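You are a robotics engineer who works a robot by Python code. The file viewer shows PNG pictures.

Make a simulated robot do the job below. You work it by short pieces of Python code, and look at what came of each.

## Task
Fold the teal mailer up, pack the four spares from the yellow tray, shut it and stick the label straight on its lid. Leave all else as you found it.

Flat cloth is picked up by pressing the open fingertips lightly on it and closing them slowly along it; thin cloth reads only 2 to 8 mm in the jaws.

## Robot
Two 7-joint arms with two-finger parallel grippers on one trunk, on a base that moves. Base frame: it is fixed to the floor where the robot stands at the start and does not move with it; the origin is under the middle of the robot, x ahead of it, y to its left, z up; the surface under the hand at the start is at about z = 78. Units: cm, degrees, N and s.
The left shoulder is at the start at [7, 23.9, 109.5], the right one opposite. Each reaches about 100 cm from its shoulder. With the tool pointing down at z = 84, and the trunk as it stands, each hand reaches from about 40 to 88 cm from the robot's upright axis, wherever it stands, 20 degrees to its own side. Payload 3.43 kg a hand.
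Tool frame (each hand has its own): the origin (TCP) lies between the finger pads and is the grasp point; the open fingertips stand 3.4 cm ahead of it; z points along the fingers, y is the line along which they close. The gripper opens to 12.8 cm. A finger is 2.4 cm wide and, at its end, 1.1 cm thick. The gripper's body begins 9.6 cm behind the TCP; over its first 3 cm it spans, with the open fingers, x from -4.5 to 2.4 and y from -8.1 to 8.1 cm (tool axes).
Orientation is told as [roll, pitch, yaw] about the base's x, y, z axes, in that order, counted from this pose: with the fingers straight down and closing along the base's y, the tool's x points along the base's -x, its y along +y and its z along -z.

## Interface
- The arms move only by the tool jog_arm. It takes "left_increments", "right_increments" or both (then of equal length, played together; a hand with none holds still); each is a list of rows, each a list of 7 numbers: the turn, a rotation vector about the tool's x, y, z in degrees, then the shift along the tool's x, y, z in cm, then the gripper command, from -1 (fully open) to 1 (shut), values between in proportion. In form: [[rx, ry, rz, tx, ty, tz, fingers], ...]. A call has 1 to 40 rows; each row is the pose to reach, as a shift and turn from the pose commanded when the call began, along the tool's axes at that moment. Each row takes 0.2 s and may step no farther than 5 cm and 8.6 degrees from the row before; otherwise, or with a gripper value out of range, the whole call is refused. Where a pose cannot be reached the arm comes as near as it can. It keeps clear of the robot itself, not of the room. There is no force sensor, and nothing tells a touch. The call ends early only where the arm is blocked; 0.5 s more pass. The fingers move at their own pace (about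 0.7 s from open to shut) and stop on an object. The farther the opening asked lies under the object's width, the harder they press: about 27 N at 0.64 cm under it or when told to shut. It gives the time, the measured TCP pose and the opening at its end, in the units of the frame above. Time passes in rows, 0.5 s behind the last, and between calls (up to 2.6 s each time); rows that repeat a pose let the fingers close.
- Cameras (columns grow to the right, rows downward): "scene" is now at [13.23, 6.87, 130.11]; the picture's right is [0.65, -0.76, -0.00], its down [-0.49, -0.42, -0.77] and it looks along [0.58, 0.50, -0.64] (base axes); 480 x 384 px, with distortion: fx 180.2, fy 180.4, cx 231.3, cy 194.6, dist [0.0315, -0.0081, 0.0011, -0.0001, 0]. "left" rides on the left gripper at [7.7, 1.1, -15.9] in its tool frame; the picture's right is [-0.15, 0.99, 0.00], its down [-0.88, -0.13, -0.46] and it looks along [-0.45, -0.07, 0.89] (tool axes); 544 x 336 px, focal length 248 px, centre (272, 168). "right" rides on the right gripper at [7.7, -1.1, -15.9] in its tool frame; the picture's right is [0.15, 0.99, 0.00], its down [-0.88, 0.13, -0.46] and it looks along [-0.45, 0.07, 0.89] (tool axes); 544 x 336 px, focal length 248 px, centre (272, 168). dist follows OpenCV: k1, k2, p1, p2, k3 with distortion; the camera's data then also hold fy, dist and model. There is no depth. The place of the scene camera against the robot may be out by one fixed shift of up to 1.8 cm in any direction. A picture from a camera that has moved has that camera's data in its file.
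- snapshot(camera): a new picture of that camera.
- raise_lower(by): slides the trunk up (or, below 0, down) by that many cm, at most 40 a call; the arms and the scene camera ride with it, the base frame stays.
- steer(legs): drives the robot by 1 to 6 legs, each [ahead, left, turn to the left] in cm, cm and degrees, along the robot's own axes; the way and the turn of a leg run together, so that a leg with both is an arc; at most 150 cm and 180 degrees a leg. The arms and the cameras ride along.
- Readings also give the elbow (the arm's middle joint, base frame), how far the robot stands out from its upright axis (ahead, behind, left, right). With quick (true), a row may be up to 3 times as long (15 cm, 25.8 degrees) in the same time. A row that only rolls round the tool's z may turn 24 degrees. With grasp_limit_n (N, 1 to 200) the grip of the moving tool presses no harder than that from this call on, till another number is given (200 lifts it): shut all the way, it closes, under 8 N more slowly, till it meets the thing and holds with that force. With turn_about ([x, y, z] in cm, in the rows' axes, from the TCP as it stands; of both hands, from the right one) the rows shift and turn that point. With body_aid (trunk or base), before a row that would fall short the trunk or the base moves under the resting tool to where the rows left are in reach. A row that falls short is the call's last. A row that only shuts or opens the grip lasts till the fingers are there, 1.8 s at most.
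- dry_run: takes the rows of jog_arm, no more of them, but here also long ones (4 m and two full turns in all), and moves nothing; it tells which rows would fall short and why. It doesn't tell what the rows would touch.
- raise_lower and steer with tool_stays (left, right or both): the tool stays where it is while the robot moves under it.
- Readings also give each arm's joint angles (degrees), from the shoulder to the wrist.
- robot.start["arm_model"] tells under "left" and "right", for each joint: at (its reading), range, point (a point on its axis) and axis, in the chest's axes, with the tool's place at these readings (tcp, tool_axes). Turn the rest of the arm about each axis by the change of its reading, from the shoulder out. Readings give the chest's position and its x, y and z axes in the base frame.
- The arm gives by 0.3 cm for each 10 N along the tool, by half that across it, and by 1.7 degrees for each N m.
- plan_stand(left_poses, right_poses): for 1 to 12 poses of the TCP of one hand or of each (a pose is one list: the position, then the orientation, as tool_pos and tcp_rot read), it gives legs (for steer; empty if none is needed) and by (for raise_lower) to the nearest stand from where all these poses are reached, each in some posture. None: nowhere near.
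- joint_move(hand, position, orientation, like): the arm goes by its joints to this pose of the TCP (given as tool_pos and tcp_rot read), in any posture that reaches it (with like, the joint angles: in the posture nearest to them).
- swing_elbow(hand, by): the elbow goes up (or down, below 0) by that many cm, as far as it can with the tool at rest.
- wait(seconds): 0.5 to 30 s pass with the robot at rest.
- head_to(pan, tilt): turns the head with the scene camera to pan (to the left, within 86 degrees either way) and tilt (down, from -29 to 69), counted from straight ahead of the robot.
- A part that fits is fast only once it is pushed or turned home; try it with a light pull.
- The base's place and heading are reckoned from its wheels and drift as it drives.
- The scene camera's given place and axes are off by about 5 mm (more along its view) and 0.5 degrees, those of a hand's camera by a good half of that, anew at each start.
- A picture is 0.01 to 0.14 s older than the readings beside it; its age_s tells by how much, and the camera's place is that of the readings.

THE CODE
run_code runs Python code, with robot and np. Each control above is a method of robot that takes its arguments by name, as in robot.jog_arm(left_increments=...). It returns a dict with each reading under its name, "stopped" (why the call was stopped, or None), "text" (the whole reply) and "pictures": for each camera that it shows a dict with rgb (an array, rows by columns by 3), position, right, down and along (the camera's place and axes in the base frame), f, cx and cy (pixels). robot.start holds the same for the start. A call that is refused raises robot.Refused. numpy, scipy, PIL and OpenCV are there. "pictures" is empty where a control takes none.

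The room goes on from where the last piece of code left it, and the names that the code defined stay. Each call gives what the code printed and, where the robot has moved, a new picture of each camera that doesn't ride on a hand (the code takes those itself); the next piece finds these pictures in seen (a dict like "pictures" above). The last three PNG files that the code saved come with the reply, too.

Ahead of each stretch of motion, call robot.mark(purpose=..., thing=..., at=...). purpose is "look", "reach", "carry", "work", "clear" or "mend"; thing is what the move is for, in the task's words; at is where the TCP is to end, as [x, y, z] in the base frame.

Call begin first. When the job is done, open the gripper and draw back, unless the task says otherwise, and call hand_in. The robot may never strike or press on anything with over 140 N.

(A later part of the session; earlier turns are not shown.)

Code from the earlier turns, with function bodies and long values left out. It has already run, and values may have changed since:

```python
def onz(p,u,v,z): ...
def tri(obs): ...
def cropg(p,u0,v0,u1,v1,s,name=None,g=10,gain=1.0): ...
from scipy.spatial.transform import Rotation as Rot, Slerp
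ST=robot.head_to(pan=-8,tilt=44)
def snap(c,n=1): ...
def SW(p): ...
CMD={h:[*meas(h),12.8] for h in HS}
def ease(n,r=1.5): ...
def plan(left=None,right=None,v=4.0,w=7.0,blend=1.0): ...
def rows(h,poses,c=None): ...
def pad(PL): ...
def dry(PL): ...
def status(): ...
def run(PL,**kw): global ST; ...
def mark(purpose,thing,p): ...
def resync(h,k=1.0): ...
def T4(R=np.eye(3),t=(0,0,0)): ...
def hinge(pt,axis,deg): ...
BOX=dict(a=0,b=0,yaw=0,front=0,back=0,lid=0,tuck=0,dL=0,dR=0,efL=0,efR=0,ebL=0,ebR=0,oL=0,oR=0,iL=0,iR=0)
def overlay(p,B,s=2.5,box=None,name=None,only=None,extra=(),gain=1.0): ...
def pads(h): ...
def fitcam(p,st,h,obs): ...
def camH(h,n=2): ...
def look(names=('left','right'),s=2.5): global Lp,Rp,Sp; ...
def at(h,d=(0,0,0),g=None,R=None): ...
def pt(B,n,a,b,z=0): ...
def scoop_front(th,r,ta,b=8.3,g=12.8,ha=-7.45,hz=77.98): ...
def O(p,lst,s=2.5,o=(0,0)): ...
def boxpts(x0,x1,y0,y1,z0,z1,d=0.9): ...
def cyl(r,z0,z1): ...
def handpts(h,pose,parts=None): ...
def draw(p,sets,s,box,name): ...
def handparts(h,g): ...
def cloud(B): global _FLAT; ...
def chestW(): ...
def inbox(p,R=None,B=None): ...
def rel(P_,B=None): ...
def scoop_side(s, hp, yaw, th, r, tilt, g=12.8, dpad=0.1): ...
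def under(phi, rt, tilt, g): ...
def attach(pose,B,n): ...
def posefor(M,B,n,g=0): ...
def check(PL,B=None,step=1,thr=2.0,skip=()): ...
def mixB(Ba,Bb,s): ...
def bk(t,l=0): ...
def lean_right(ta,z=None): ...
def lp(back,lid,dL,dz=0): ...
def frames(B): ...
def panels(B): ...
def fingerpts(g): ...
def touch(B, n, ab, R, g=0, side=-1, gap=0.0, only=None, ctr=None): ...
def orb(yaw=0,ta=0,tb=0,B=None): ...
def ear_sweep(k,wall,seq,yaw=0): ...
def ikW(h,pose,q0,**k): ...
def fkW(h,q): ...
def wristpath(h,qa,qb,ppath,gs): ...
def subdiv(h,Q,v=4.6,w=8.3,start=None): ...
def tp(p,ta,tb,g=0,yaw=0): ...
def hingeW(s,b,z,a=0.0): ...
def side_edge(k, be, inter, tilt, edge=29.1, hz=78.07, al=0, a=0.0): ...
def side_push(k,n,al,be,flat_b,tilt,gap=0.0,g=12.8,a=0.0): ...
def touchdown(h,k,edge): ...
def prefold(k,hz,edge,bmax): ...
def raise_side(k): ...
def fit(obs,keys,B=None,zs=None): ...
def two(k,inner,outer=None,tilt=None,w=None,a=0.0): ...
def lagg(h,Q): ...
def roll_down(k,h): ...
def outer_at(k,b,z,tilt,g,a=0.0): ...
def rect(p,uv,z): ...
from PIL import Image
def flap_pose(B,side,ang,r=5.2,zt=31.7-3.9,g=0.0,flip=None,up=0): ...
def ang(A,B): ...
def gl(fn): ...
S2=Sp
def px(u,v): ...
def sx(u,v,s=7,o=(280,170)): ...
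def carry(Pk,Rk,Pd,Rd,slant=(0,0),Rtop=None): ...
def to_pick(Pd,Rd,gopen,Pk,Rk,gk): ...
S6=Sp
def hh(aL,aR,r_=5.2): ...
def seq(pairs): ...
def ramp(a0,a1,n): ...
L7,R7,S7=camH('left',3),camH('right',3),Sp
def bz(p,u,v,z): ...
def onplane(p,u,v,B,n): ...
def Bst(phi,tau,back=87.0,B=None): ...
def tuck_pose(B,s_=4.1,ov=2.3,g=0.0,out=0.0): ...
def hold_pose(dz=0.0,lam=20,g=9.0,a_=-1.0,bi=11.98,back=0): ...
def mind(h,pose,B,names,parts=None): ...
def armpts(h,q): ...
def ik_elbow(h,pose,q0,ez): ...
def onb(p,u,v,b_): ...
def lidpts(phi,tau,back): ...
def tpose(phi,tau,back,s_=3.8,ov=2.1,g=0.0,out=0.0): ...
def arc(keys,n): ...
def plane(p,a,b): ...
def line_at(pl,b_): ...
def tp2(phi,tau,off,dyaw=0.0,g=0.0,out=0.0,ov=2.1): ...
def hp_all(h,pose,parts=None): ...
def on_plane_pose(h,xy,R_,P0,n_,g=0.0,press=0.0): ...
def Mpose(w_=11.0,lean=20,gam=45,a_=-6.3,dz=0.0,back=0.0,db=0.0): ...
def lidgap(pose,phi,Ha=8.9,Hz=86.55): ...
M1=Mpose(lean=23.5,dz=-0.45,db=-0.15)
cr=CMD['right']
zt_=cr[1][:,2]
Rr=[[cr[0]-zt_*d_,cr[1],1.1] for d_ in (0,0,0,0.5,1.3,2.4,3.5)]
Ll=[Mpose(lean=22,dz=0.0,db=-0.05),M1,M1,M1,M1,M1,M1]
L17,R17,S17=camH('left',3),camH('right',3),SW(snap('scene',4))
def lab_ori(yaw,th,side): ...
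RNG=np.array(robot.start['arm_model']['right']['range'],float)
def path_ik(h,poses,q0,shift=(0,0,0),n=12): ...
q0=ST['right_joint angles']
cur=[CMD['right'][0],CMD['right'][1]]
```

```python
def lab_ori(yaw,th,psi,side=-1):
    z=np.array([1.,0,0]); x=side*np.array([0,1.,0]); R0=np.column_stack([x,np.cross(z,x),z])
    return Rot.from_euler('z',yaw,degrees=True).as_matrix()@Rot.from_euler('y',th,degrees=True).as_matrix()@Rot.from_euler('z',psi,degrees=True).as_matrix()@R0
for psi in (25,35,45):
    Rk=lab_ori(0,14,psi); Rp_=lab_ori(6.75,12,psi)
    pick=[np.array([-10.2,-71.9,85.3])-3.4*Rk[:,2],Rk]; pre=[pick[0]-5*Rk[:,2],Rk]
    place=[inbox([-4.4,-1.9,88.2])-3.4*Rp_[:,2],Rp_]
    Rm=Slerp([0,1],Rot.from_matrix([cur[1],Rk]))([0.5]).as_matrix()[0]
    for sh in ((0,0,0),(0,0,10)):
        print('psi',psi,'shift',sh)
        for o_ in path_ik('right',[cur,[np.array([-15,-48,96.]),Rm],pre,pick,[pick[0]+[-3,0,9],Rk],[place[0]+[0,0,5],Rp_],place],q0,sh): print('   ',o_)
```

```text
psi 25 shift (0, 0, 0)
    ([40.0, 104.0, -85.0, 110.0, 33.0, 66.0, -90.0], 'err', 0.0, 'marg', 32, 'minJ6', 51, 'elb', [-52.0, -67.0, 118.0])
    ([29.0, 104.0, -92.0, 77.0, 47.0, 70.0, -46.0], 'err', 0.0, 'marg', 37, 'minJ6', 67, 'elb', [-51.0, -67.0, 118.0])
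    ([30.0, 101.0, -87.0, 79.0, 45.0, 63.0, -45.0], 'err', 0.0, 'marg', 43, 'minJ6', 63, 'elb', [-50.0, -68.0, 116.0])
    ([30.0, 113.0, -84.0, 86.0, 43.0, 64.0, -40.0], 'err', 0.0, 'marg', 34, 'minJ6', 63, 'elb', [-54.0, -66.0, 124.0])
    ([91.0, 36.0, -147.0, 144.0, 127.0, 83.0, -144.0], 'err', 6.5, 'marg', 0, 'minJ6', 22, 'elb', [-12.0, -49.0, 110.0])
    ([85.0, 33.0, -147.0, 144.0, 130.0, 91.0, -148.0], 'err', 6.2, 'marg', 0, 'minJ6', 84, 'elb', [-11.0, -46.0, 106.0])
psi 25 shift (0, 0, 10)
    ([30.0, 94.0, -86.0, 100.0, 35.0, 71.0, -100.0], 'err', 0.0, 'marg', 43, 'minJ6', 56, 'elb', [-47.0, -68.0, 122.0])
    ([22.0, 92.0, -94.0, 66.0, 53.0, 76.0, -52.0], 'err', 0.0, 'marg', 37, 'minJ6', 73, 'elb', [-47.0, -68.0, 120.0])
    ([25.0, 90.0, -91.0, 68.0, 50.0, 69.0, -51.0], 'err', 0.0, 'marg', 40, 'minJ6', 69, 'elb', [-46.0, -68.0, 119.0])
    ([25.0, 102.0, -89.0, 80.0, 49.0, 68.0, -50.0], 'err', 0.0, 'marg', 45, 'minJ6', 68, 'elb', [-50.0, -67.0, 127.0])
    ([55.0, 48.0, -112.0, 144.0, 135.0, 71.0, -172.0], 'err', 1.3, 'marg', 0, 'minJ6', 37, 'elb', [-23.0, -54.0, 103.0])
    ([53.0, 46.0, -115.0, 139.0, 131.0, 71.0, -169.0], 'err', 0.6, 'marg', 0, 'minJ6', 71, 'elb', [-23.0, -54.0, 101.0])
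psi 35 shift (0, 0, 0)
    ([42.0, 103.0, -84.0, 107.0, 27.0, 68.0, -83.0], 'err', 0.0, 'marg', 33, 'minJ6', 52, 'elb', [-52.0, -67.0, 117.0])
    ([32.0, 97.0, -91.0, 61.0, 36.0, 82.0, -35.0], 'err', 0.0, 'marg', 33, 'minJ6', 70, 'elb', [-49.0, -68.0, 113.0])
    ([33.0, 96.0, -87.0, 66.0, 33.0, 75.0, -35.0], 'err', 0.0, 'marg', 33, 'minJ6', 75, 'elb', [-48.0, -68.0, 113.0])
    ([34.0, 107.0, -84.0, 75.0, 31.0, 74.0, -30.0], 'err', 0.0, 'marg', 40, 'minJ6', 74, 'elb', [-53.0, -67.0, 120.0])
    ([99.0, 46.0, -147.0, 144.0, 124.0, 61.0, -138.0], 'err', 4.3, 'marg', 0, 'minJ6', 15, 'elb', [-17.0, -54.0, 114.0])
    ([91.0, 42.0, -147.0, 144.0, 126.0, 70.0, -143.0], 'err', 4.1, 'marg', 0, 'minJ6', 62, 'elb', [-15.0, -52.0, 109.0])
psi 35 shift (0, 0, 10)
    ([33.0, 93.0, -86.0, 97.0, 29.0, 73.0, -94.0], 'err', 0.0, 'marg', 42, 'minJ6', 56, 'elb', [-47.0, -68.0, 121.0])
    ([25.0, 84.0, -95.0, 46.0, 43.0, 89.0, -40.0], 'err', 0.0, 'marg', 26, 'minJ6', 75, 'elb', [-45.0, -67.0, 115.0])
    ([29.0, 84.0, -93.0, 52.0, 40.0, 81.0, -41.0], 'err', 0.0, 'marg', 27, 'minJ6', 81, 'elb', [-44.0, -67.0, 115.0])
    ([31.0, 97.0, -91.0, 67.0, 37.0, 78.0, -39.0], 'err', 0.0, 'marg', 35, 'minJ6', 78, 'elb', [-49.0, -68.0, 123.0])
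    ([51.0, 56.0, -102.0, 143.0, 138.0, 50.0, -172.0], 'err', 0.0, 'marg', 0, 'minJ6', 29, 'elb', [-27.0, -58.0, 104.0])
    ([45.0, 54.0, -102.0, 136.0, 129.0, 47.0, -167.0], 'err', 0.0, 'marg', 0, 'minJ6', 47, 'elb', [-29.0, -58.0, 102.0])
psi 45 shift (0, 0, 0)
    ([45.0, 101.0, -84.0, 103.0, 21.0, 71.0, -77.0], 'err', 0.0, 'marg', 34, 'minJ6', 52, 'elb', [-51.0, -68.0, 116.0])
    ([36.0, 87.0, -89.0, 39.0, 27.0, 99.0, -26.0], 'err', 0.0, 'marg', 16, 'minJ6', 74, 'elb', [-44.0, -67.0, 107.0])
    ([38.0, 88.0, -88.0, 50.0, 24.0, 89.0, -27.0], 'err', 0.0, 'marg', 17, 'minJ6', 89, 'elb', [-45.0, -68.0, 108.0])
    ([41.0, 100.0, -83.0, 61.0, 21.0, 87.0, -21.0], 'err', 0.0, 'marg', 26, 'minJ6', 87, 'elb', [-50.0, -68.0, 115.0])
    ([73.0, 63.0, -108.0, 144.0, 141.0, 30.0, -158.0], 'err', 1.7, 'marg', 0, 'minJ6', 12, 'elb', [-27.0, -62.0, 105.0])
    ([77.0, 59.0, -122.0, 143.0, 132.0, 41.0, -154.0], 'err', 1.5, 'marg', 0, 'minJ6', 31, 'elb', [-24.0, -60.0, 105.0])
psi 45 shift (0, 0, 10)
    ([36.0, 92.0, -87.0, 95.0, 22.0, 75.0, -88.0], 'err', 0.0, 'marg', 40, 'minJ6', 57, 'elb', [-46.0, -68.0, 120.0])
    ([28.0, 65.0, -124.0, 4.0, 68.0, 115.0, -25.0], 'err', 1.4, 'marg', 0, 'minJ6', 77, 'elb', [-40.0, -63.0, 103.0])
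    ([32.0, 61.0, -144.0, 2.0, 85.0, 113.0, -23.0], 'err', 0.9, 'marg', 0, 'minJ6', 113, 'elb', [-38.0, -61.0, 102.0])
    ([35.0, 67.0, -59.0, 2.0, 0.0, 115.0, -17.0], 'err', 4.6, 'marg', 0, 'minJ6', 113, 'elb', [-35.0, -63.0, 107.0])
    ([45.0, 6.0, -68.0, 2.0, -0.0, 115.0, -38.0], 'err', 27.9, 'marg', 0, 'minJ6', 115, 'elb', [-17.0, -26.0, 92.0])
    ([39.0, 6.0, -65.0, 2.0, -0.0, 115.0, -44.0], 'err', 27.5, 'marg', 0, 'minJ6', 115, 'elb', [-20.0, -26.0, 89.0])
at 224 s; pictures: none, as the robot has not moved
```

```python
for psi in (0,15,25):
  for sh in ((-18,0,0),(-24,0,0),(-20,8,0),(-22,0,6)):
    Rk=lab_ori(0,13,psi); Rp_=lab_ori(6.75,12,psi)
    pick=[np.array([-10.0,-71.9,85.3])-3.4*Rk[:,2],Rk]; pre=[pick[0]-5*Rk[:,2],Rk]
    place=[inbox([-4.2,-1.9,88.2])-3.4*Rp_[:,2],Rp_]
    c2=[cur[0]+np.array(sh),cur[1]]
    Rm=Slerp([0,1],Rot.from_matrix([cur[1],Rk]))([0.5]).as_matrix()[0]
    o_=path_ik('right',[c2,[np.array([-24,-48,96.]),Rm],pre,pick,[pick[0]+[-3,0,9],Rk],[place[0]+[0,0,5],Rp_],place],q0,sh)
    print(psi,sh,'pick',o_[2][0],'place',o_[5][0],'err',max(x[2] for x in o_),'marg',min(x[4] for x in o_),'minJ6',min(x[6] for x in o_),'elb',o_[2][-1],o_[5][-1])
```

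```text
0 (-18, 0, 0) pick [42.0, 92.0, -77.0, 90.0, 87.0, 22.0, -86.0] place [71.0, 31.0, -103.0, 128.0, 164.0, 93.0, -172.0] err 2.0 marg 0 minJ6 16 elb [-64.0, -68.0, 111.0] [-30.0, -44.0, 99.0]
0 (-24, 0, 0) pick [47.0, 84.0, -75.0, 82.0, 80.0, 16.0, -81.0] place [71.0, 31.0, -100.0, 119.0, 164.0, 83.0, -172.0] err 2.4 marg 0 minJ6 8 elb [-66.0, -67.0, 107.0] [-36.0, -44.0, 99.0]
0 (-20, 8, 0) pick [43.0, 86.0, -75.0, 70.0, 50.0, 25.0, -48.0] place [71.0, 43.0, -102.0, 129.0, 164.0, 82.0, -172.0] err 1.6 marg 0 minJ6 9 elb [-63.0, -59.0, 108.0] [-36.0, -43.0, 100.0]
0 (-22, 0, 6) pick [41.0, 82.0, -77.0, 79.0, 81.0, 24.0, -82.0] place [66.0, 30.0, -102.0, 117.0, 161.0, 84.0, -170.0] err 0.7 marg 0 minJ6 18 elb [-63.0, -67.0, 111.0] [-35.0, -43.0, 102.0]
15 (-18, 0, 0) pick [41.0, 88.0, -75.0, 74.0, 35.0, 35.0, -36.0] place [98.0, 29.0, -136.0, 129.0, 162.0, 78.0, -142.0] err 0.6 marg 0 minJ6 10 elb [-62.0, -68.0, 109.0] [-27.0, -43.0, 115.0]
15 (-24, 0, 0) pick [52.0, 81.0, -79.0, 64.0, 24.0, 34.0, -26.0] place [103.0, 24.0, -142.0, 119.0, 163.0, 71.0, -132.0] err 0.6 marg 0 minJ6 7 elb [-63.0, -67.0, 106.0] [-32.0, -40.0, 118.0]
15 (-20, 8, 0) pick [51.0, 79.0, -80.0, 46.0, 20.0, 50.0, -20.0] place [88.0, 48.0, -121.0, 127.0, 157.0, 61.0, -155.0] err 0.0 marg 0 minJ6 7 elb [-58.0, -58.0, 105.0] [-37.0, -47.0, 109.0]
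15 (-22, 0, 6) pick [47.0, 78.0, -83.0, 61.0, 36.0, 39.0, -37.0] place [65.0, 39.0, -100.0, 117.0, 157.0, 60.0, -169.0] err 0.0 marg 0 minJ6 15 elb [-61.0, -66.0, 110.0] [-38.0, -49.0, 103.0]
25 (-18, 0, 0) pick [47.0, 83.0, -78.0, 59.0, 20.0, 52.0, -22.0] place [80.0, 45.0, -112.0, 127.0, 156.0, 54.0, -160.0] err 0.0 marg 0 minJ6 8 elb [-59.0, -67.0, 106.0] [-34.0, -53.0, 105.0]
25 (-24, 0, 0) pick [57.0, 74.0, -84.0, 47.0, 14.0, 54.0, -16.0] place [37.0, 36.0, -50.0, 117.0, 9.0, -40.0, -42.0] err 0.0 marg 22 minJ6 2 elb [-59.0, -65.0, 104.0] [-48.0, -48.0, 84.0]
25 (-20, 8, 0) pick [54.0, 60.0, -18.0, 5.0, -51.0, 83.0, -7.0] place [62.0, 57.0, -87.0, 123.0, -17.0, -35.0, 4.0] err 0.7 marg 3 minJ6 3 elb [-48.0, -53.0, 101.0] [-45.0, -51.0, 100.0]
25 (-22, 0, 6) pick [52.0, 71.0, -88.0, 42.0, 24.0, 58.0, -24.0] place [64.0, 44.0, -97.0, 115.0, 153.0, 43.0, -166.0] err 0.0 marg 3 minJ6 8 elb [-56.0, -64.0, 107.0] [-40.0, -52.0, 103.0]
at 224 s; pictures: none, as the robot has not moved
```

```python
res=[]
for psi in (0,15,25,35):
  for da in (0,-8,-16):
    for dz in (12,18,24):
        sh=(da,0,dz)
        Rk=lab_ori(0,13,psi); Rp_=lab_ori(6.75,12,psi)
        pick=[np.array([-10.0,-71.9,85.3])-3.4*Rk[:,2],Rk]; pre=[pick[0]-5*Rk[:,2],Rk]
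        place=[inbox([-4.2,-1.9,88.2])-3.4*Rp_[:,2],Rp_]
        c2=[cur[0]+np.array(sh),cur[1]]
        Rm=Slerp([0,1],Rot.from_matrix([cur[1],Rk]))([0.5]).as_matrix()[0]
        o_=path_ik('right',[c2,[np.array([-20,-48,100.]),Rm],pre,pick,[pick[0]+[-3,0,8],Rk],[place[0]+[0,0,5],Rp_],place],q0,sh,n=8)
        e_=max(x[2] for x in o_)
        if e_<0.3: print(psi,sh,'pick',o_[2][0],'place',o_[5][0],'marg',min(x[4] for x in o_),o_[5][4],'minJ6',min(x[6] for x in o_),'elb',o_[2][-1],o_[5][-1])
```

```text
0 (0, 0, 18) pick [20.0, 86.0, -94.0, 83.0, 89.0, 61.0, -87.0] place [48.0, 25.0, -121.0, 126.0, 135.0, 109.0, -167.0] marg 0 1 minJ6 52 elb [-46.0, -67.0, 124.0] [-19.0, -40.0, 102.0]
0 (0, 0, 24) pick [15.0, 77.0, -92.0, 73.0, 88.0, 63.0, -85.0] place [37.0, 27.0, -113.0, 116.0, 129.0, 98.0, -166.0] marg 0 1 minJ6 52 elb [-44.0, -66.0, 124.0] [-25.0, -42.0, 104.0]
0 (-8, 0, 12) pick [28.0, 89.0, -88.0, 87.0, 89.0, 46.0, -88.0] place [57.0, 28.0, -114.0, 128.0, 147.0, 102.0, -168.0] marg 0 0 minJ6 44 elb [-54.0, -68.0, 120.0] [-23.0, -42.0, 101.0]
0 (-8, 0, 18) pick [24.0, 82.0, -87.0, 78.0, 87.0, 50.0, -86.0] place [48.0, 28.0, -111.0, 119.0, 140.0, 95.0, -167.0] marg 0 1 minJ6 49 elb [-52.0, -67.0, 121.0] [-27.0, -42.0, 103.0]
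0 (-8, 0, 24) pick [21.0, 73.0, -86.0, 67.0, 84.0, 53.0, -82.0] place [40.0, 28.0, -106.0, 110.0, 135.0, 87.0, -165.0] marg 0 2 minJ6 52 elb [-50.0, -65.0, 122.0] [-31.0, -42.0, 105.0]
0 (-16, 0, 12) pick [33.0, 82.0, -82.0, 79.0, 85.0, 36.0, -85.0] place [59.0, 29.0, -107.0, 119.0, 152.0, 89.0, -167.0] marg 0 1 minJ6 33 elb [-58.0, -67.0, 117.0] [-31.0, -43.0, 103.0]
0 (-16, 0, 18) pick [29.0, 75.0, -82.0, 70.0, 82.0, 40.0, -82.0] place [50.0, 29.0, -102.0, 111.0, 145.0, 83.0, -167.0] marg 0 1 minJ6 38 elb [-56.0, -65.0, 118.0] [-34.0, -43.0, 104.0]
0 (-16, 0, 24) pick [27.0, 67.0, -82.0, 58.0, 77.0, 44.0, -76.0] place [41.0, 28.0, -98.0, 101.0, 138.0, 76.0, -165.0] marg 0 2 minJ6 41 elb [-54.0, -63.0, 119.0] [-38.0, -42.0, 106.0]
15 (0, 0, 18) pick [22.0, 82.0, -96.0, 67.0, 67.0, 67.0, -66.0] place [45.0, 38.0, -116.0, 128.0, 127.0, 82.0, -166.0] marg 0 1 minJ6 52 elb [-45.0, -67.0, 121.0] [-24.0, -49.0, 103.0]
15 (0, 0, 24) pick [19.0, 73.0, -96.0, 54.0, 68.0, 71.0, -63.0] place [30.0, 39.0, -102.0, 118.0, 121.0, 70.0, -166.0] marg 0 1 minJ6 53 elb [-43.0, -65.0, 121.0] [-31.0, -49.0, 105.0]
15 (-8, 0, 12) pick [31.0, 86.0, -89.0, 71.0, 59.0, 53.0, -59.0] place [57.0, 39.0, -113.0, 129.0, 141.0, 78.0, -166.0] marg 0 3 minJ6 37 elb [-52.0, -67.0, 118.0] [-27.0, -49.0, 104.0]
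15 (-8, 0, 18) pick [28.0, 78.0, -91.0, 61.0, 60.0, 58.0, -59.0] place [44.0, 39.0, -103.0, 121.0, 134.0, 69.0, -167.0] marg 0 1 minJ6 42 elb [-50.0, -66.0, 119.0] [-32.0, -49.0, 104.0]
15 (-8, 0, 24) pick [25.0, 68.0, -92.0, 46.0, 61.0, 64.0, -56.0] place [32.0, 38.0, -92.0, 111.0, 126.0, 59.0, -166.0] marg 0 1 minJ6 45 elb [-48.0, -63.0, 119.0] [-37.0, -48.0, 105.0]
15 (-16, 0, 12) pick [38.0, 78.0, -87.0, 62.0, 49.0, 47.0, -49.0] place [57.0, 39.0, -103.0, 119.0, 146.0, 65.0, -167.0] marg 0 2 minJ6 28 elb [-56.0, -66.0, 115.0] [-35.0, -49.0, 104.0]
15 (-16, 0, 18) pick [36.0, 70.0, -89.0, 50.0, 51.0, 53.0, -49.0] place [45.0, 38.0, -94.0, 111.0, 139.0, 58.0, -167.0] marg 0 1 minJ6 32 elb [-53.0, -64.0, 116.0] [-39.0, -49.0, 104.0]
15 (-16, 0, 24) pick [33.0, 59.0, -91.0, 30.0, 51.0, 62.0, -45.0] place [34.0, 35.0, -85.0, 102.0, 130.0, 49.0, -166.0] marg 0 1 minJ6 35 elb [-50.0, -60.0, 115.0] [-43.0, -47.0, 105.0]
25 (0, 0, 12) pick [28.0, 87.0, -96.0, 64.0, 52.0, 71.0, -53.0] place [50.0, 46.0, -114.0, 136.0, 129.0, 69.0, -167.0] marg 0 1 minJ6 40 elb [-45.0, -67.0, 118.0] [-24.0, -54.0, 102.0]
25 (0, 0, 18) pick [25.0, 78.0, -98.0, 52.0, 55.0, 76.0, -53.0] place [36.0, 46.0, -102.0, 127.0, 123.0, 59.0, -166.0] marg 0 1 minJ6 44 elb [-43.0, -66.0, 118.0] [-29.0, -54.0, 104.0]
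25 (0, 0, 24) pick [21.0, 66.0, -99.0, 34.0, 58.0, 82.0, -49.0] place [25.0, 45.0, -92.0, 116.0, 115.0, 51.0, -162.0] marg 3 4 minJ6 46 elb [-41.0, -63.0, 117.0] [-34.0, -52.0, 106.0]
25 (-8, 0, 12) pick [34.0, 81.0, -91.0, 56.0, 44.0, 65.0, -44.0] place [49.0, 47.0, -101.0, 128.0, 137.0, 56.0, -167.0] marg 0 1 minJ6 31 elb [-50.0, -67.0, 115.0] [-32.0, -54.0, 103.0]
25 (-8, 0, 18) pick [31.0, 72.0, -94.0, 43.0, 48.0, 71.0, -44.0] place [38.0, 45.0, -92.0, 119.0, 129.0, 48.0, -166.0] marg 0 1 minJ6 35 elb [-47.0, -64.0, 115.0] [-36.0, -53.0, 104.0]
25 (-8, 0, 24) pick [26.0, 54.0, -96.0, 10.0, 51.0, 83.0, -35.0] place [30.0, 42.0, -88.0, 109.0, 120.0, 43.0, -159.0] marg 6 6 minJ6 37 elb [-44.0, -58.0, 111.0] [-39.0, -51.0, 107.0]
25 (-16, 0, 12) pick [42.0, 72.0, -90.0, 44.0, 36.0, 63.0, -35.0] place [51.0, 45.0, -93.0, 117.0, 143.0, 45.0, -167.0] marg 1 1 minJ6 22 elb [-53.0, -65.0, 112.0] [-38.0, -53.0, 103.0]
25 (-16, 0, 18) pick [38.0, 60.0, -93.0, 21.0, 40.0, 73.0, -32.0] place [42.0, 42.0, -88.0, 109.0, 133.0, 40.0, -163.0] marg 3 4 minJ6 26 elb [-49.0, -60.0, 110.0] [-41.0, -51.0, 105.0]
35 (0, 0, 12) pick [30.0, 80.0, -97.0, 47.0, 43.0, 84.0, -42.0] place [41.0, 54.0, -98.0, 133.0, 127.0, 45.0, -166.0] marg 0 1 minJ6 32 elb [-43.0, -66.0, 114.0] [-30.0, -57.0, 102.0]
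35 (-8, 0, 12) pick [37.0, 72.0, -94.0, 35.0, 35.0, 82.0, -33.0] place [47.0, 52.0, -95.0, 124.0, 132.0, 37.0, -162.0] marg 5 6 minJ6 24 elb [-46.0, -65.0, 111.0] [-35.0, -56.0, 104.0]
at 224 s; pictures: none, as the robot has not moved
```

```python
def Rpose(lean,a_,z_,b_=5.05,w_=11.0):
    R_=orb(-135,0,-lean); F_=inbox([a_,b_,z_])
    return [F_-(w_/2+0.4)*R_[:,1]-3.4*R_[:,2],R_,w_]
zs=[89.8,89.3,88.6,87.9,87.2,86.7,86.4,86.3]
Ll=[]
for z_ in zs:
    f_=(89.8-z_)/3.5; zf=86.7-0.25*f_**3
    lean=np.degrees(np.arcsin((z_-zf)/8.34)); Ll.append(Rpose(lean,2.04-0.38*f_*(2-f_),z_,5.05+0.15*f_))
    print(z_,round(lean,1),rel(Ll[-1][0]+3.4*Ll[-1][1][:,2]-5.9*Ll[-1][1][:,1]).round(2))
    Bz=dict(BOX,lid=95-np.degrees(np.arctan2(max(z_-0.3*np.sin(np.radians(lean))*1.5-86.55,0),7.0))); print('   ',mind('left',Ll[-1],Bz,['tuck','dL']))
d_=dry({'left':Ll})['text']; print(d_[:60])
```

```text
89.8 21.8 [-6.3 12.8 86.7]
    {'tuck': 1.51, 'dL': 1.16}
89.3 18.2 [-6.4 13.  86.7]
    {'tuck': 1.37, 'dL': 1.36}
88.6 13.2 [-6.52 13.22 86.69]
    {'tuck': 1.23, 'dL': 1.52}
87.9 8.6 [-6.6  13.38 86.66]
    {'tuck': 1.24, 'dL': 1.52}
87.2 4.1 [-6.66 13.48 86.6 ]
    {'tuck': 1.31, 'dL': 1.33}
86.7 1.2 [-6.68 13.52 86.53]
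    {'tuck': 1.35, 'dL': 1.28}
86.4 -0.5 [-6.68 13.54 86.47]
    {'tuck': 1.36, 'dL': 1.29}
86.3 -1.0 [-6.68 13.54 86.45]
    {'tuck': 1.36, 'dL': 1.29}
8 rows; every row is in reach
every row is in reach
at 224 s; pictures: scene
```

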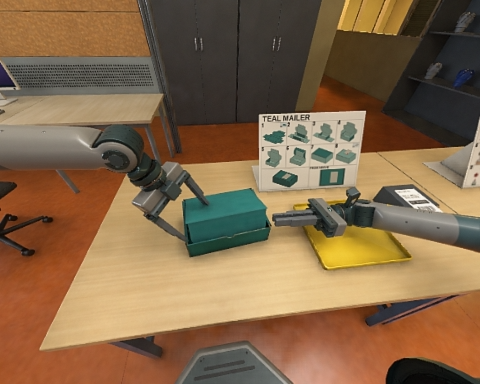

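```python
mark('work','lid, pressed shut',Ll[-1][0])
run({'left':Ll})
L18,R18,S18=camH('left',3),camH('right',3),SW(snap('scene',4))
BOX.update(lid=95,tuck=88)
overlay(L18,BOX,2.5,None,'a.png',only=['lid','oL','front'])
cropg(S18,160,165,290,258,9,'b.png',10,gain=1.6)
cropg(R18,205,30,510,262,4.2,'c.png',10,gain=2.0)
```

```text
["left joints allow a turn about the tool's z of: [130.0, -210.0]"]
left p [-6.73  4.16 89.88] err [-0.02  0.09  0.11] rot err [-0.3 -0.3 -0.2] w 10.99 q [ 105   22 -104  119   98  -77  -35] elb [ -9.  37. 121.]
right p [ -9.42 -22.54  88.07] err [-0.43 -0.11 -0.02] rot err [ 0.   0.2 -0.1] w 1.08 q [  51   73  -81  112   -2   50 -107] elb [-35. -64. 102.]
t 226.2 chest z 111.4
at 226 s; pictures: scene, a.png, b.png, c.png
```

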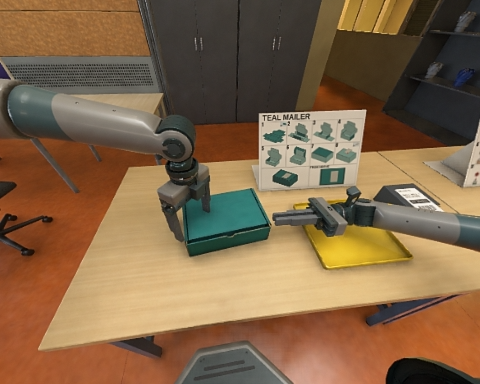

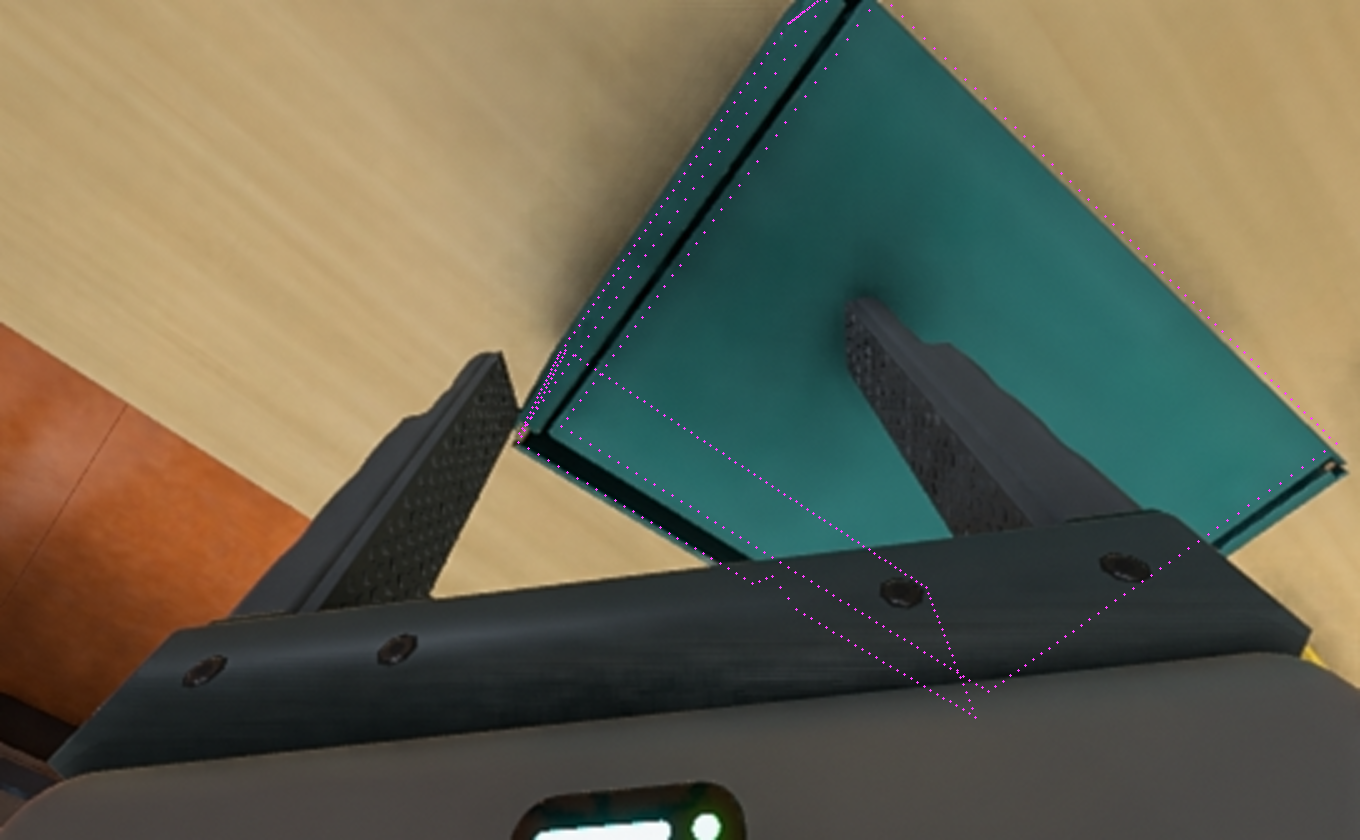

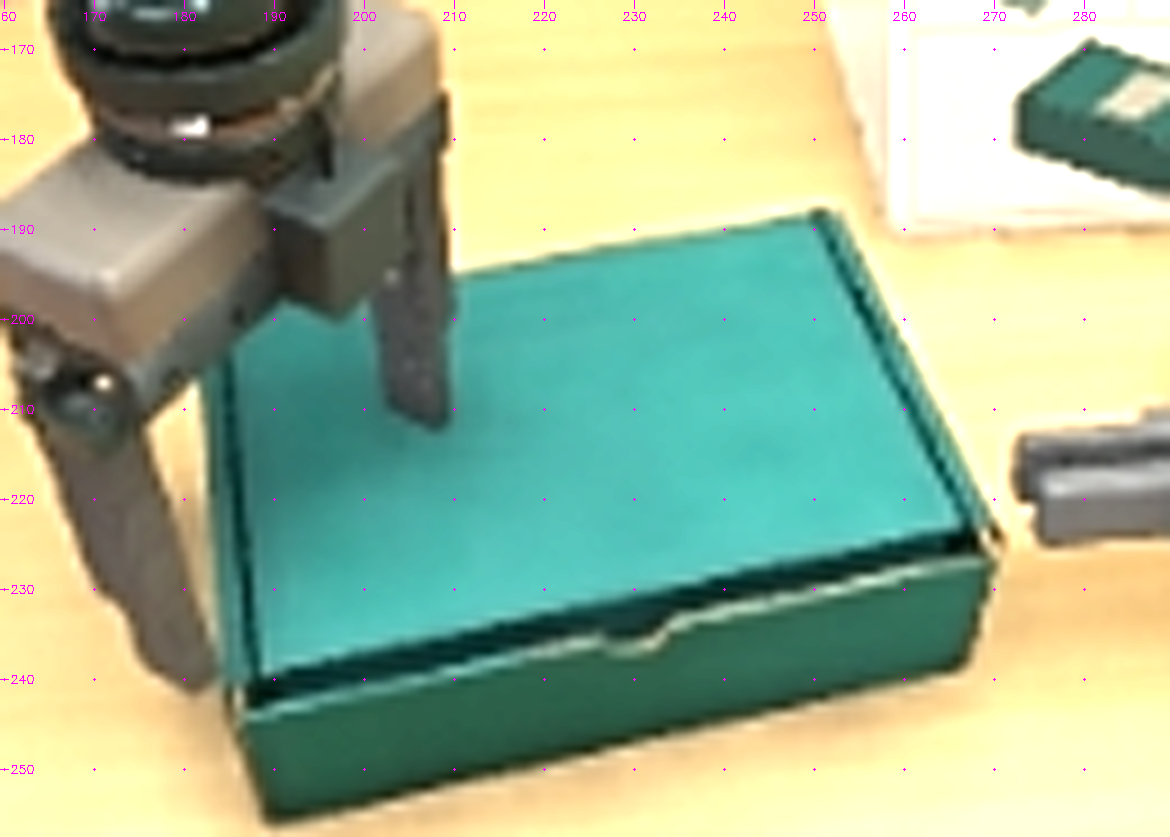

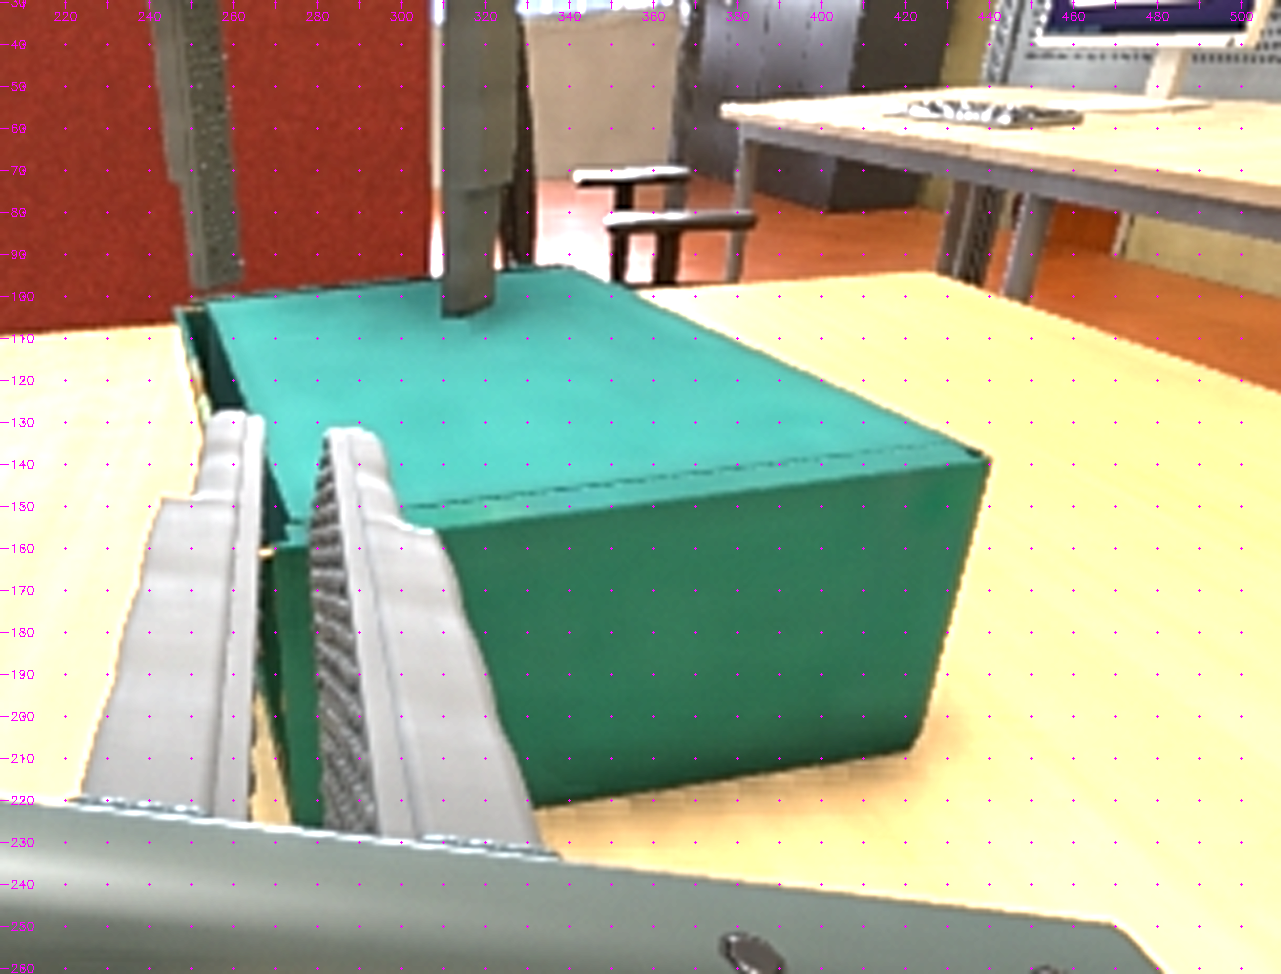

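```python
mark('clear','shut mailer',CMD['left'][0]+[0,0,22])
z0=ST['chest position'][2]
r_=robot.raise_lower(by=22); print(r_['stopped']); ST.update(r_)
for h_ in ('left','right'): CMD[h_]=[CMD[h_][0]+[0,0,22.0],CMD[h_][1],CMD[h_][2]]
status()
L19,R19,S19=camH('left',3),camH('right',3),SW(snap('scene',4))
overlay(L19,BOX,2.5,None,'a.png',only=['lid','oL','front'])
Image.fromarray(S19['rgb'].astype(np.uint8)).resize((1200,960),Image.LANCZOS).save('b.png')
overlay(R19,BOX,2.5,None,'c.png',only=['lid','oR','front'])
```

```text
None
left p [ -6.81   4.22 111.78] err [-0.09  0.15  0.01] rot err [ 0.3 -0.  -0.2] w 11.0 q [ 105   22 -104  118   98  -77  -35] elb [ -9.  37. 143.]
right p [ -9.31 -22.53 110.07] err [-0.31 -0.1  -0.02] rot err [ 0.   0.2 -0.1] w 1.08 q [  51   73  -81  112   -2   50 -107] elb [-35. -65. 124.]
t 229.5 chest z 133.41
at 230 s; pictures: scene, a.png, b.png, c.png
```

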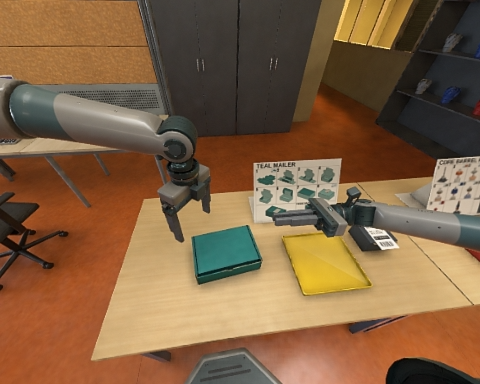

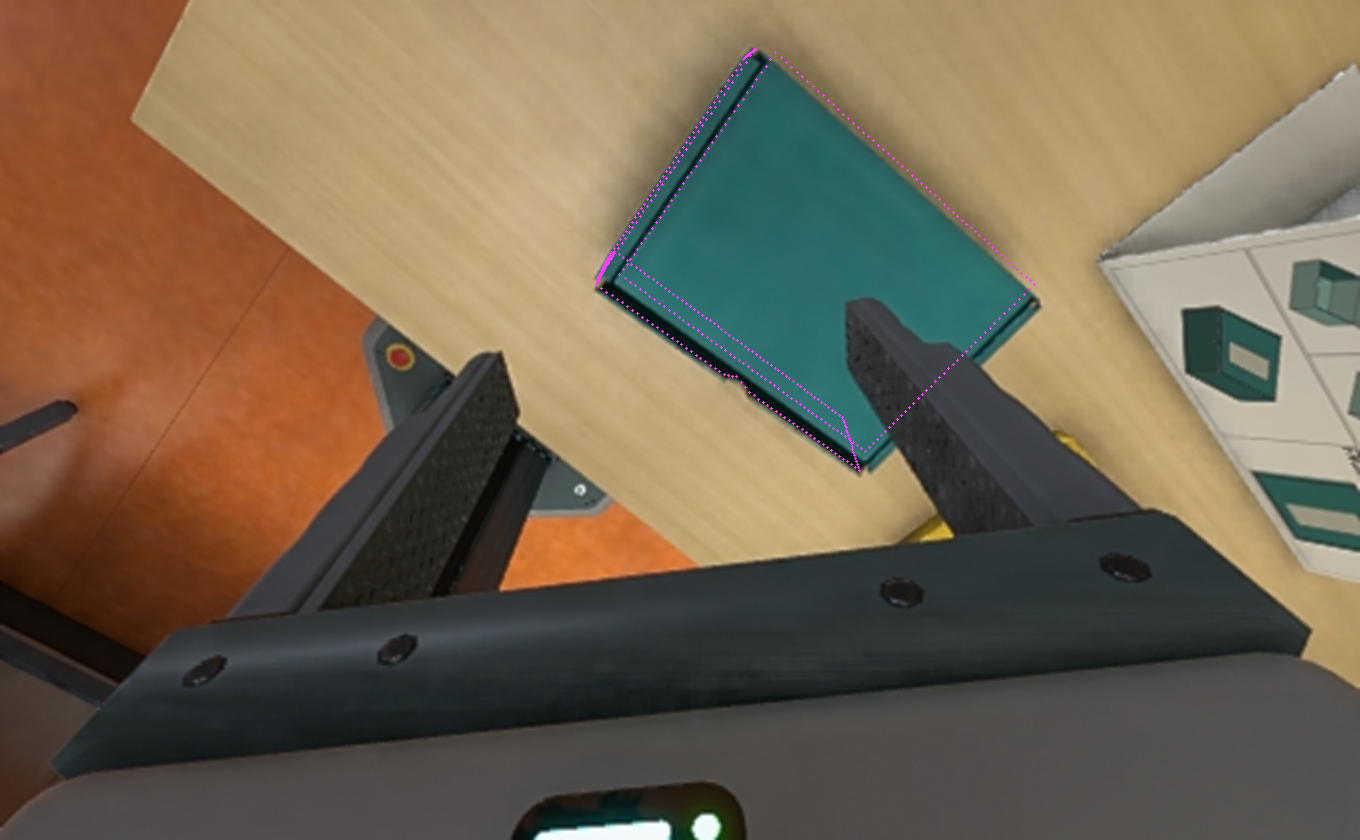

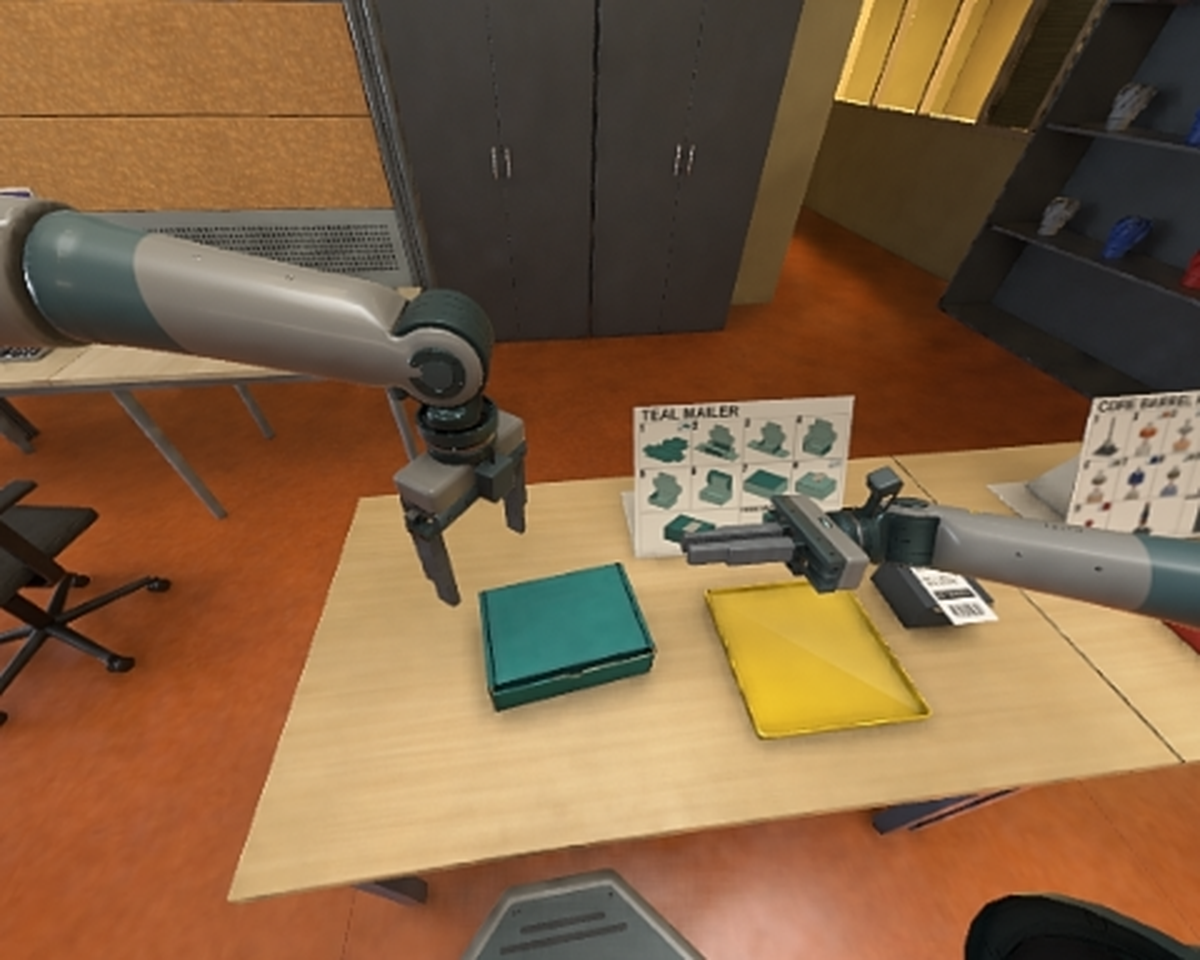

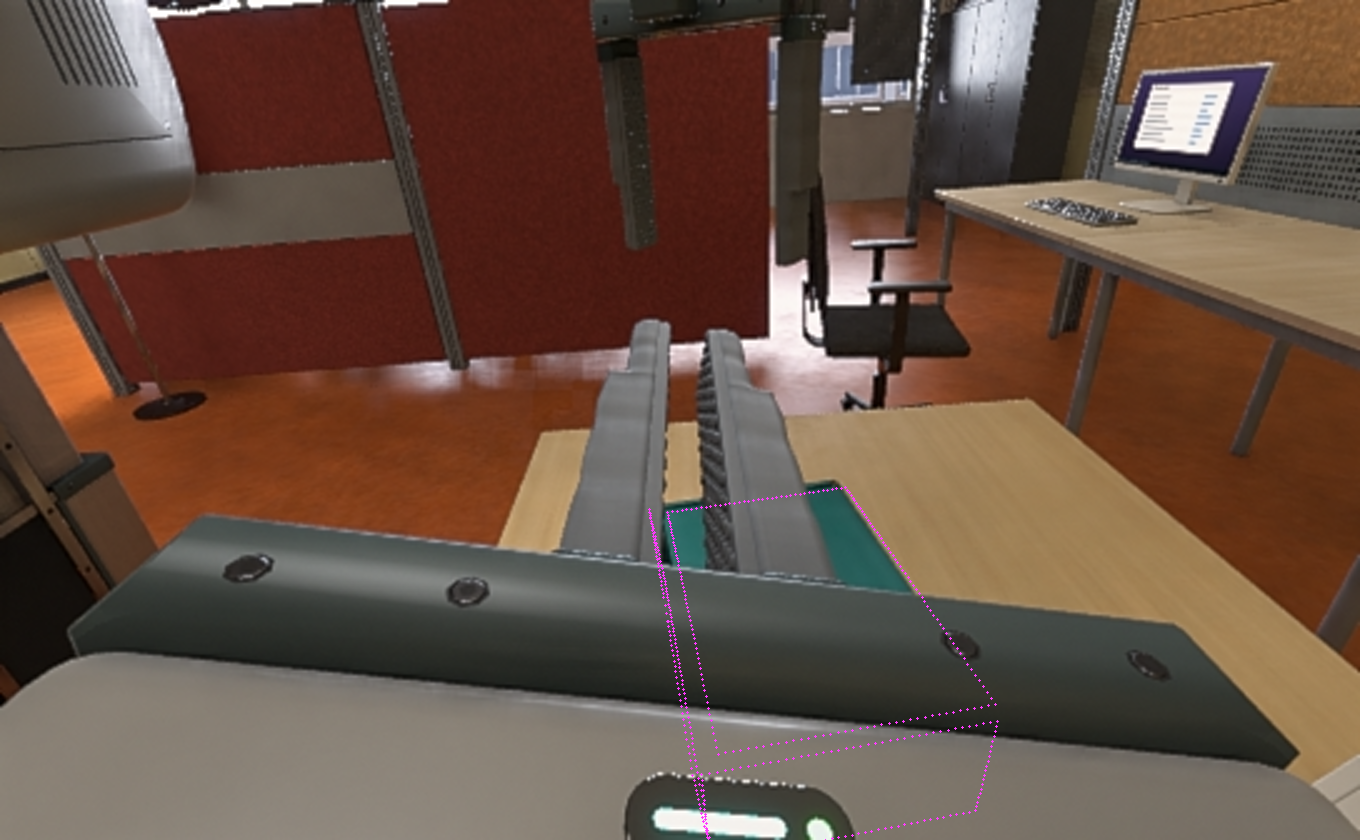

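```python
cropg(S19,345,215,410,260,18,'a.png',5,gain=1.1)
cropg(S6,385,178,450,223,18,'b.png',5,gain=1.0)
```

```text
at 230 s; pictures: a.png, b.png
```

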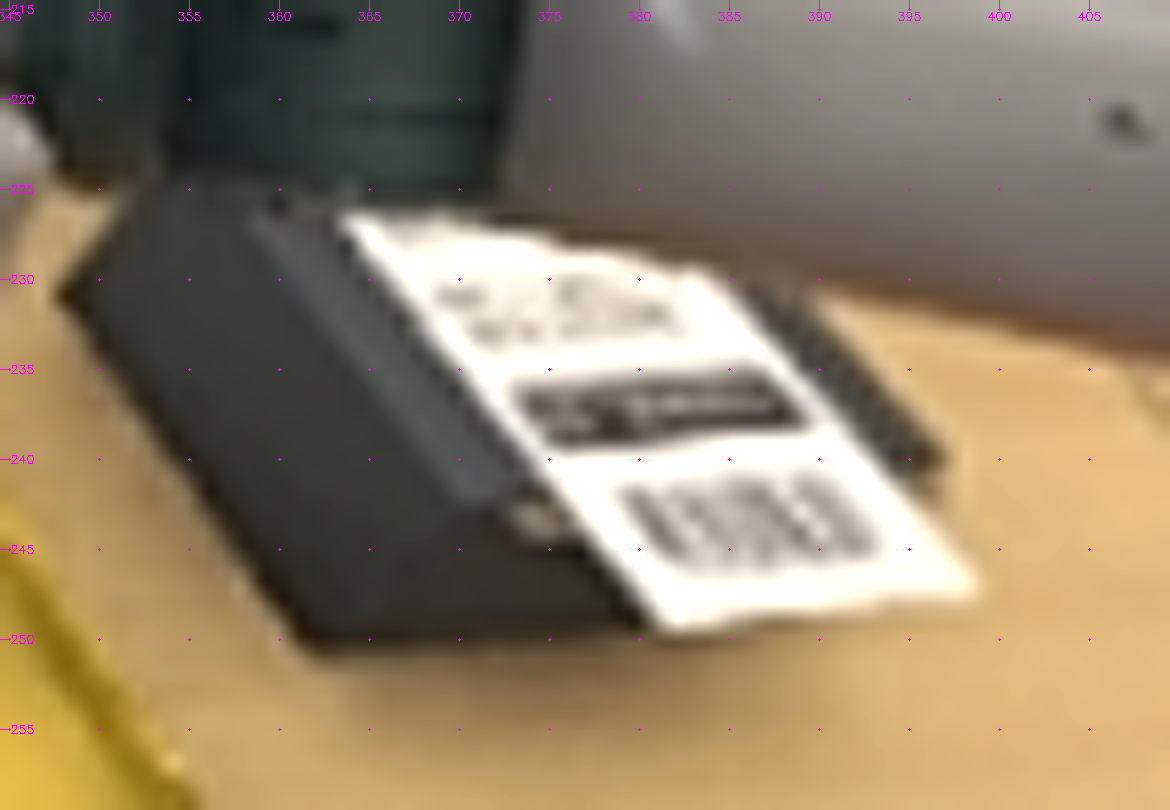

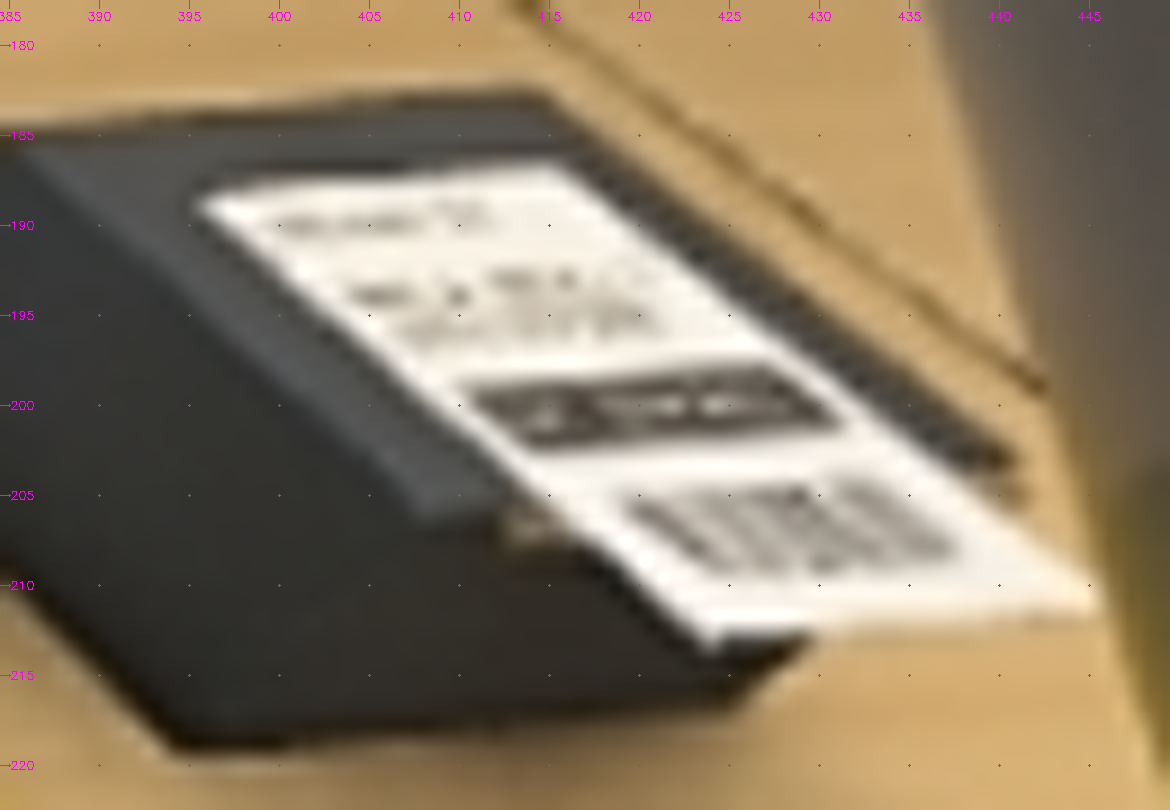

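```python
for nm,a,b in [('near-left',(381.3,249.7),(423.7,213.3)),('near-right',(399.5,247.5),(446.5,211.5)),('disp bottom near-left',(361.8,250.8),(394.3,219.3)),('disp bottom far-left',(347.5,231),(373.7,198.2)),('top near-left',(370.3,243),(408,206.5)),('top near-right',(397.5,240.2),(441.3,203.3)),('lip left',(374.5,244.5),(414,208))]:
    r_=tri([(S19,*a),(S6,*b)]); print(nm,r_[0].round(2),np.round(r_[1],1).tolist())
Rk=lab_ori(0,13,0); TK=np.array([-9.8,-71.7,85.4])
pre=[TK-(3.4+6.5)*Rk[:,2]+[0,0,0.3],Rk,2.6]
cur=CMD['right']; Rs=Slerp([0,1],Rot.from_matrix([cur[1],Rk]))([0.45,0.85]).as_matrix()
PL=plan(right=[([-16,-47,102.],Rs[0],2.0),(pre[0]+[-2.5,5,5],Rs[1],2.6),tuple(pre)],v=4.2,w=8.0)
check(PL,BOX,thr=6); print(len(PL['right'])); print(dry(PL)['text'][:300])
print(min(hp_all('right',q)[:,2].min() for q in PL['right']))
```

```text
near-left [-11.87 -66.94  85.77] [[-0.1, -0.1], [0.1, 0.1]]
near-right [-11.74 -75.28  85.36] [[0.1, 0.1], [-0.2, -0.1]]
disp bottom near-left [ -8.04 -65.56  78.11] [[-0.0, -0.0], [-0.0, -0.0]]
disp bottom far-left [  2.1  -65.08  78.61] [[-0.0, -0.0], [0.1, 0.0]]
top near-left [ -8.41 -65.08  85.36] [[-0.1, -0.1], [0.1, 0.0]]
top near-right [ -8.5  -77.08  85.36] [[-0.2, -0.1], [0.3, 0.1]]
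lip left [ -9.39 -66.07  85.61] [[-0.0, -0.0], [-0.0, -0.0]]
14 r.body-table 5.7
15 r.body-table 5.2
end q {'right': (array([ 14,  85, -97,  83,  90,  70, -88]), array([-46., -67., 127.]))}
16
16 rows; every row is in reach
every row is in reach
83.26595510620872
at 230 s; pictures: scene
```

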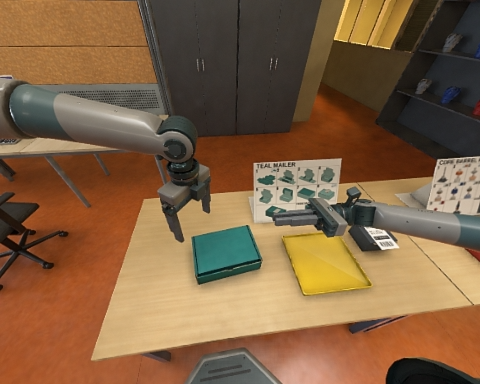

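```python
TK=np.array([-9.8,-71.1,85.5]); pre=[TK-(3.4+6.0)*Rk[:,2]+[0,0,0.0],Rk,2.6]
LW=[inbox([3.8,-1.9,101.0]),orb(0),0.0]
PL=plan(right=[([-16,-47,102.],Rs[0],2.0),(pre[0]+[-2.5,5,5],Rs[1],2.6),tuple(pre)],left=[((CMD['left'][0]+LW[0])/2,orb(-67),4.0),tuple(LW)],v=4.2,w=8.2)
check(PL,BOX,thr=5); d_=dry(PL)['text']; print(len(PL['right']),d_[:100])
if 'every row' in d_:
    mark('reach','label',TK-3.4*Rk[:,2])
    run(PL)
L20,R20,S20=camH('left',3),camH('right',3),SW(snap('scene',4))
overlay(L20,BOX,2.5,None,'a.png',only=['lid','oL','front'])
cropg(S20,335,205,430,290,11,'b.png',5,gain=1.1)
Image.fromarray(R20['rgb'].astype(np.uint8)).resize((1360,840),Image.LANCZOS).save('c.png')
```

```text
17 r.body-table 4.9
end q {'left': (array([  96,    6, -113,   93,   96,  -68,   91]), array([ -5.,  24., 137.])), 'right': (array([ 14,  85, -97,  84,  91,  70, -89]), array([-46., -67., 126.]))}
18 rows; every row is in reach
18 every row is in reach
["left joints allow a turn about the tool's z of: [260.0, -80.0]", "right joints allow a turn about the tool's z of: [260.0, -80.0]"]
left p [  0.9   -6.23 100.8 ] err [ 0.02  0.09 -0.2 ] rot err [ 0.4  0.  -0.3] w 0.02 q [  96    6 -113   93   95  -68   92] elb [ -5.  25. 137.]
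right p [-19.26 -71.14  87.79] err [-0.3  -0.04  0.18] rot err [-0.2  0.  -0. ] w 2.6 q [  8  85 -92  84  90  70 -89] elb [-47. -67. 127.]
t 234.2 chest z 133.9
at 234 s; pictures: scene, a.png, b.png, c.png
```

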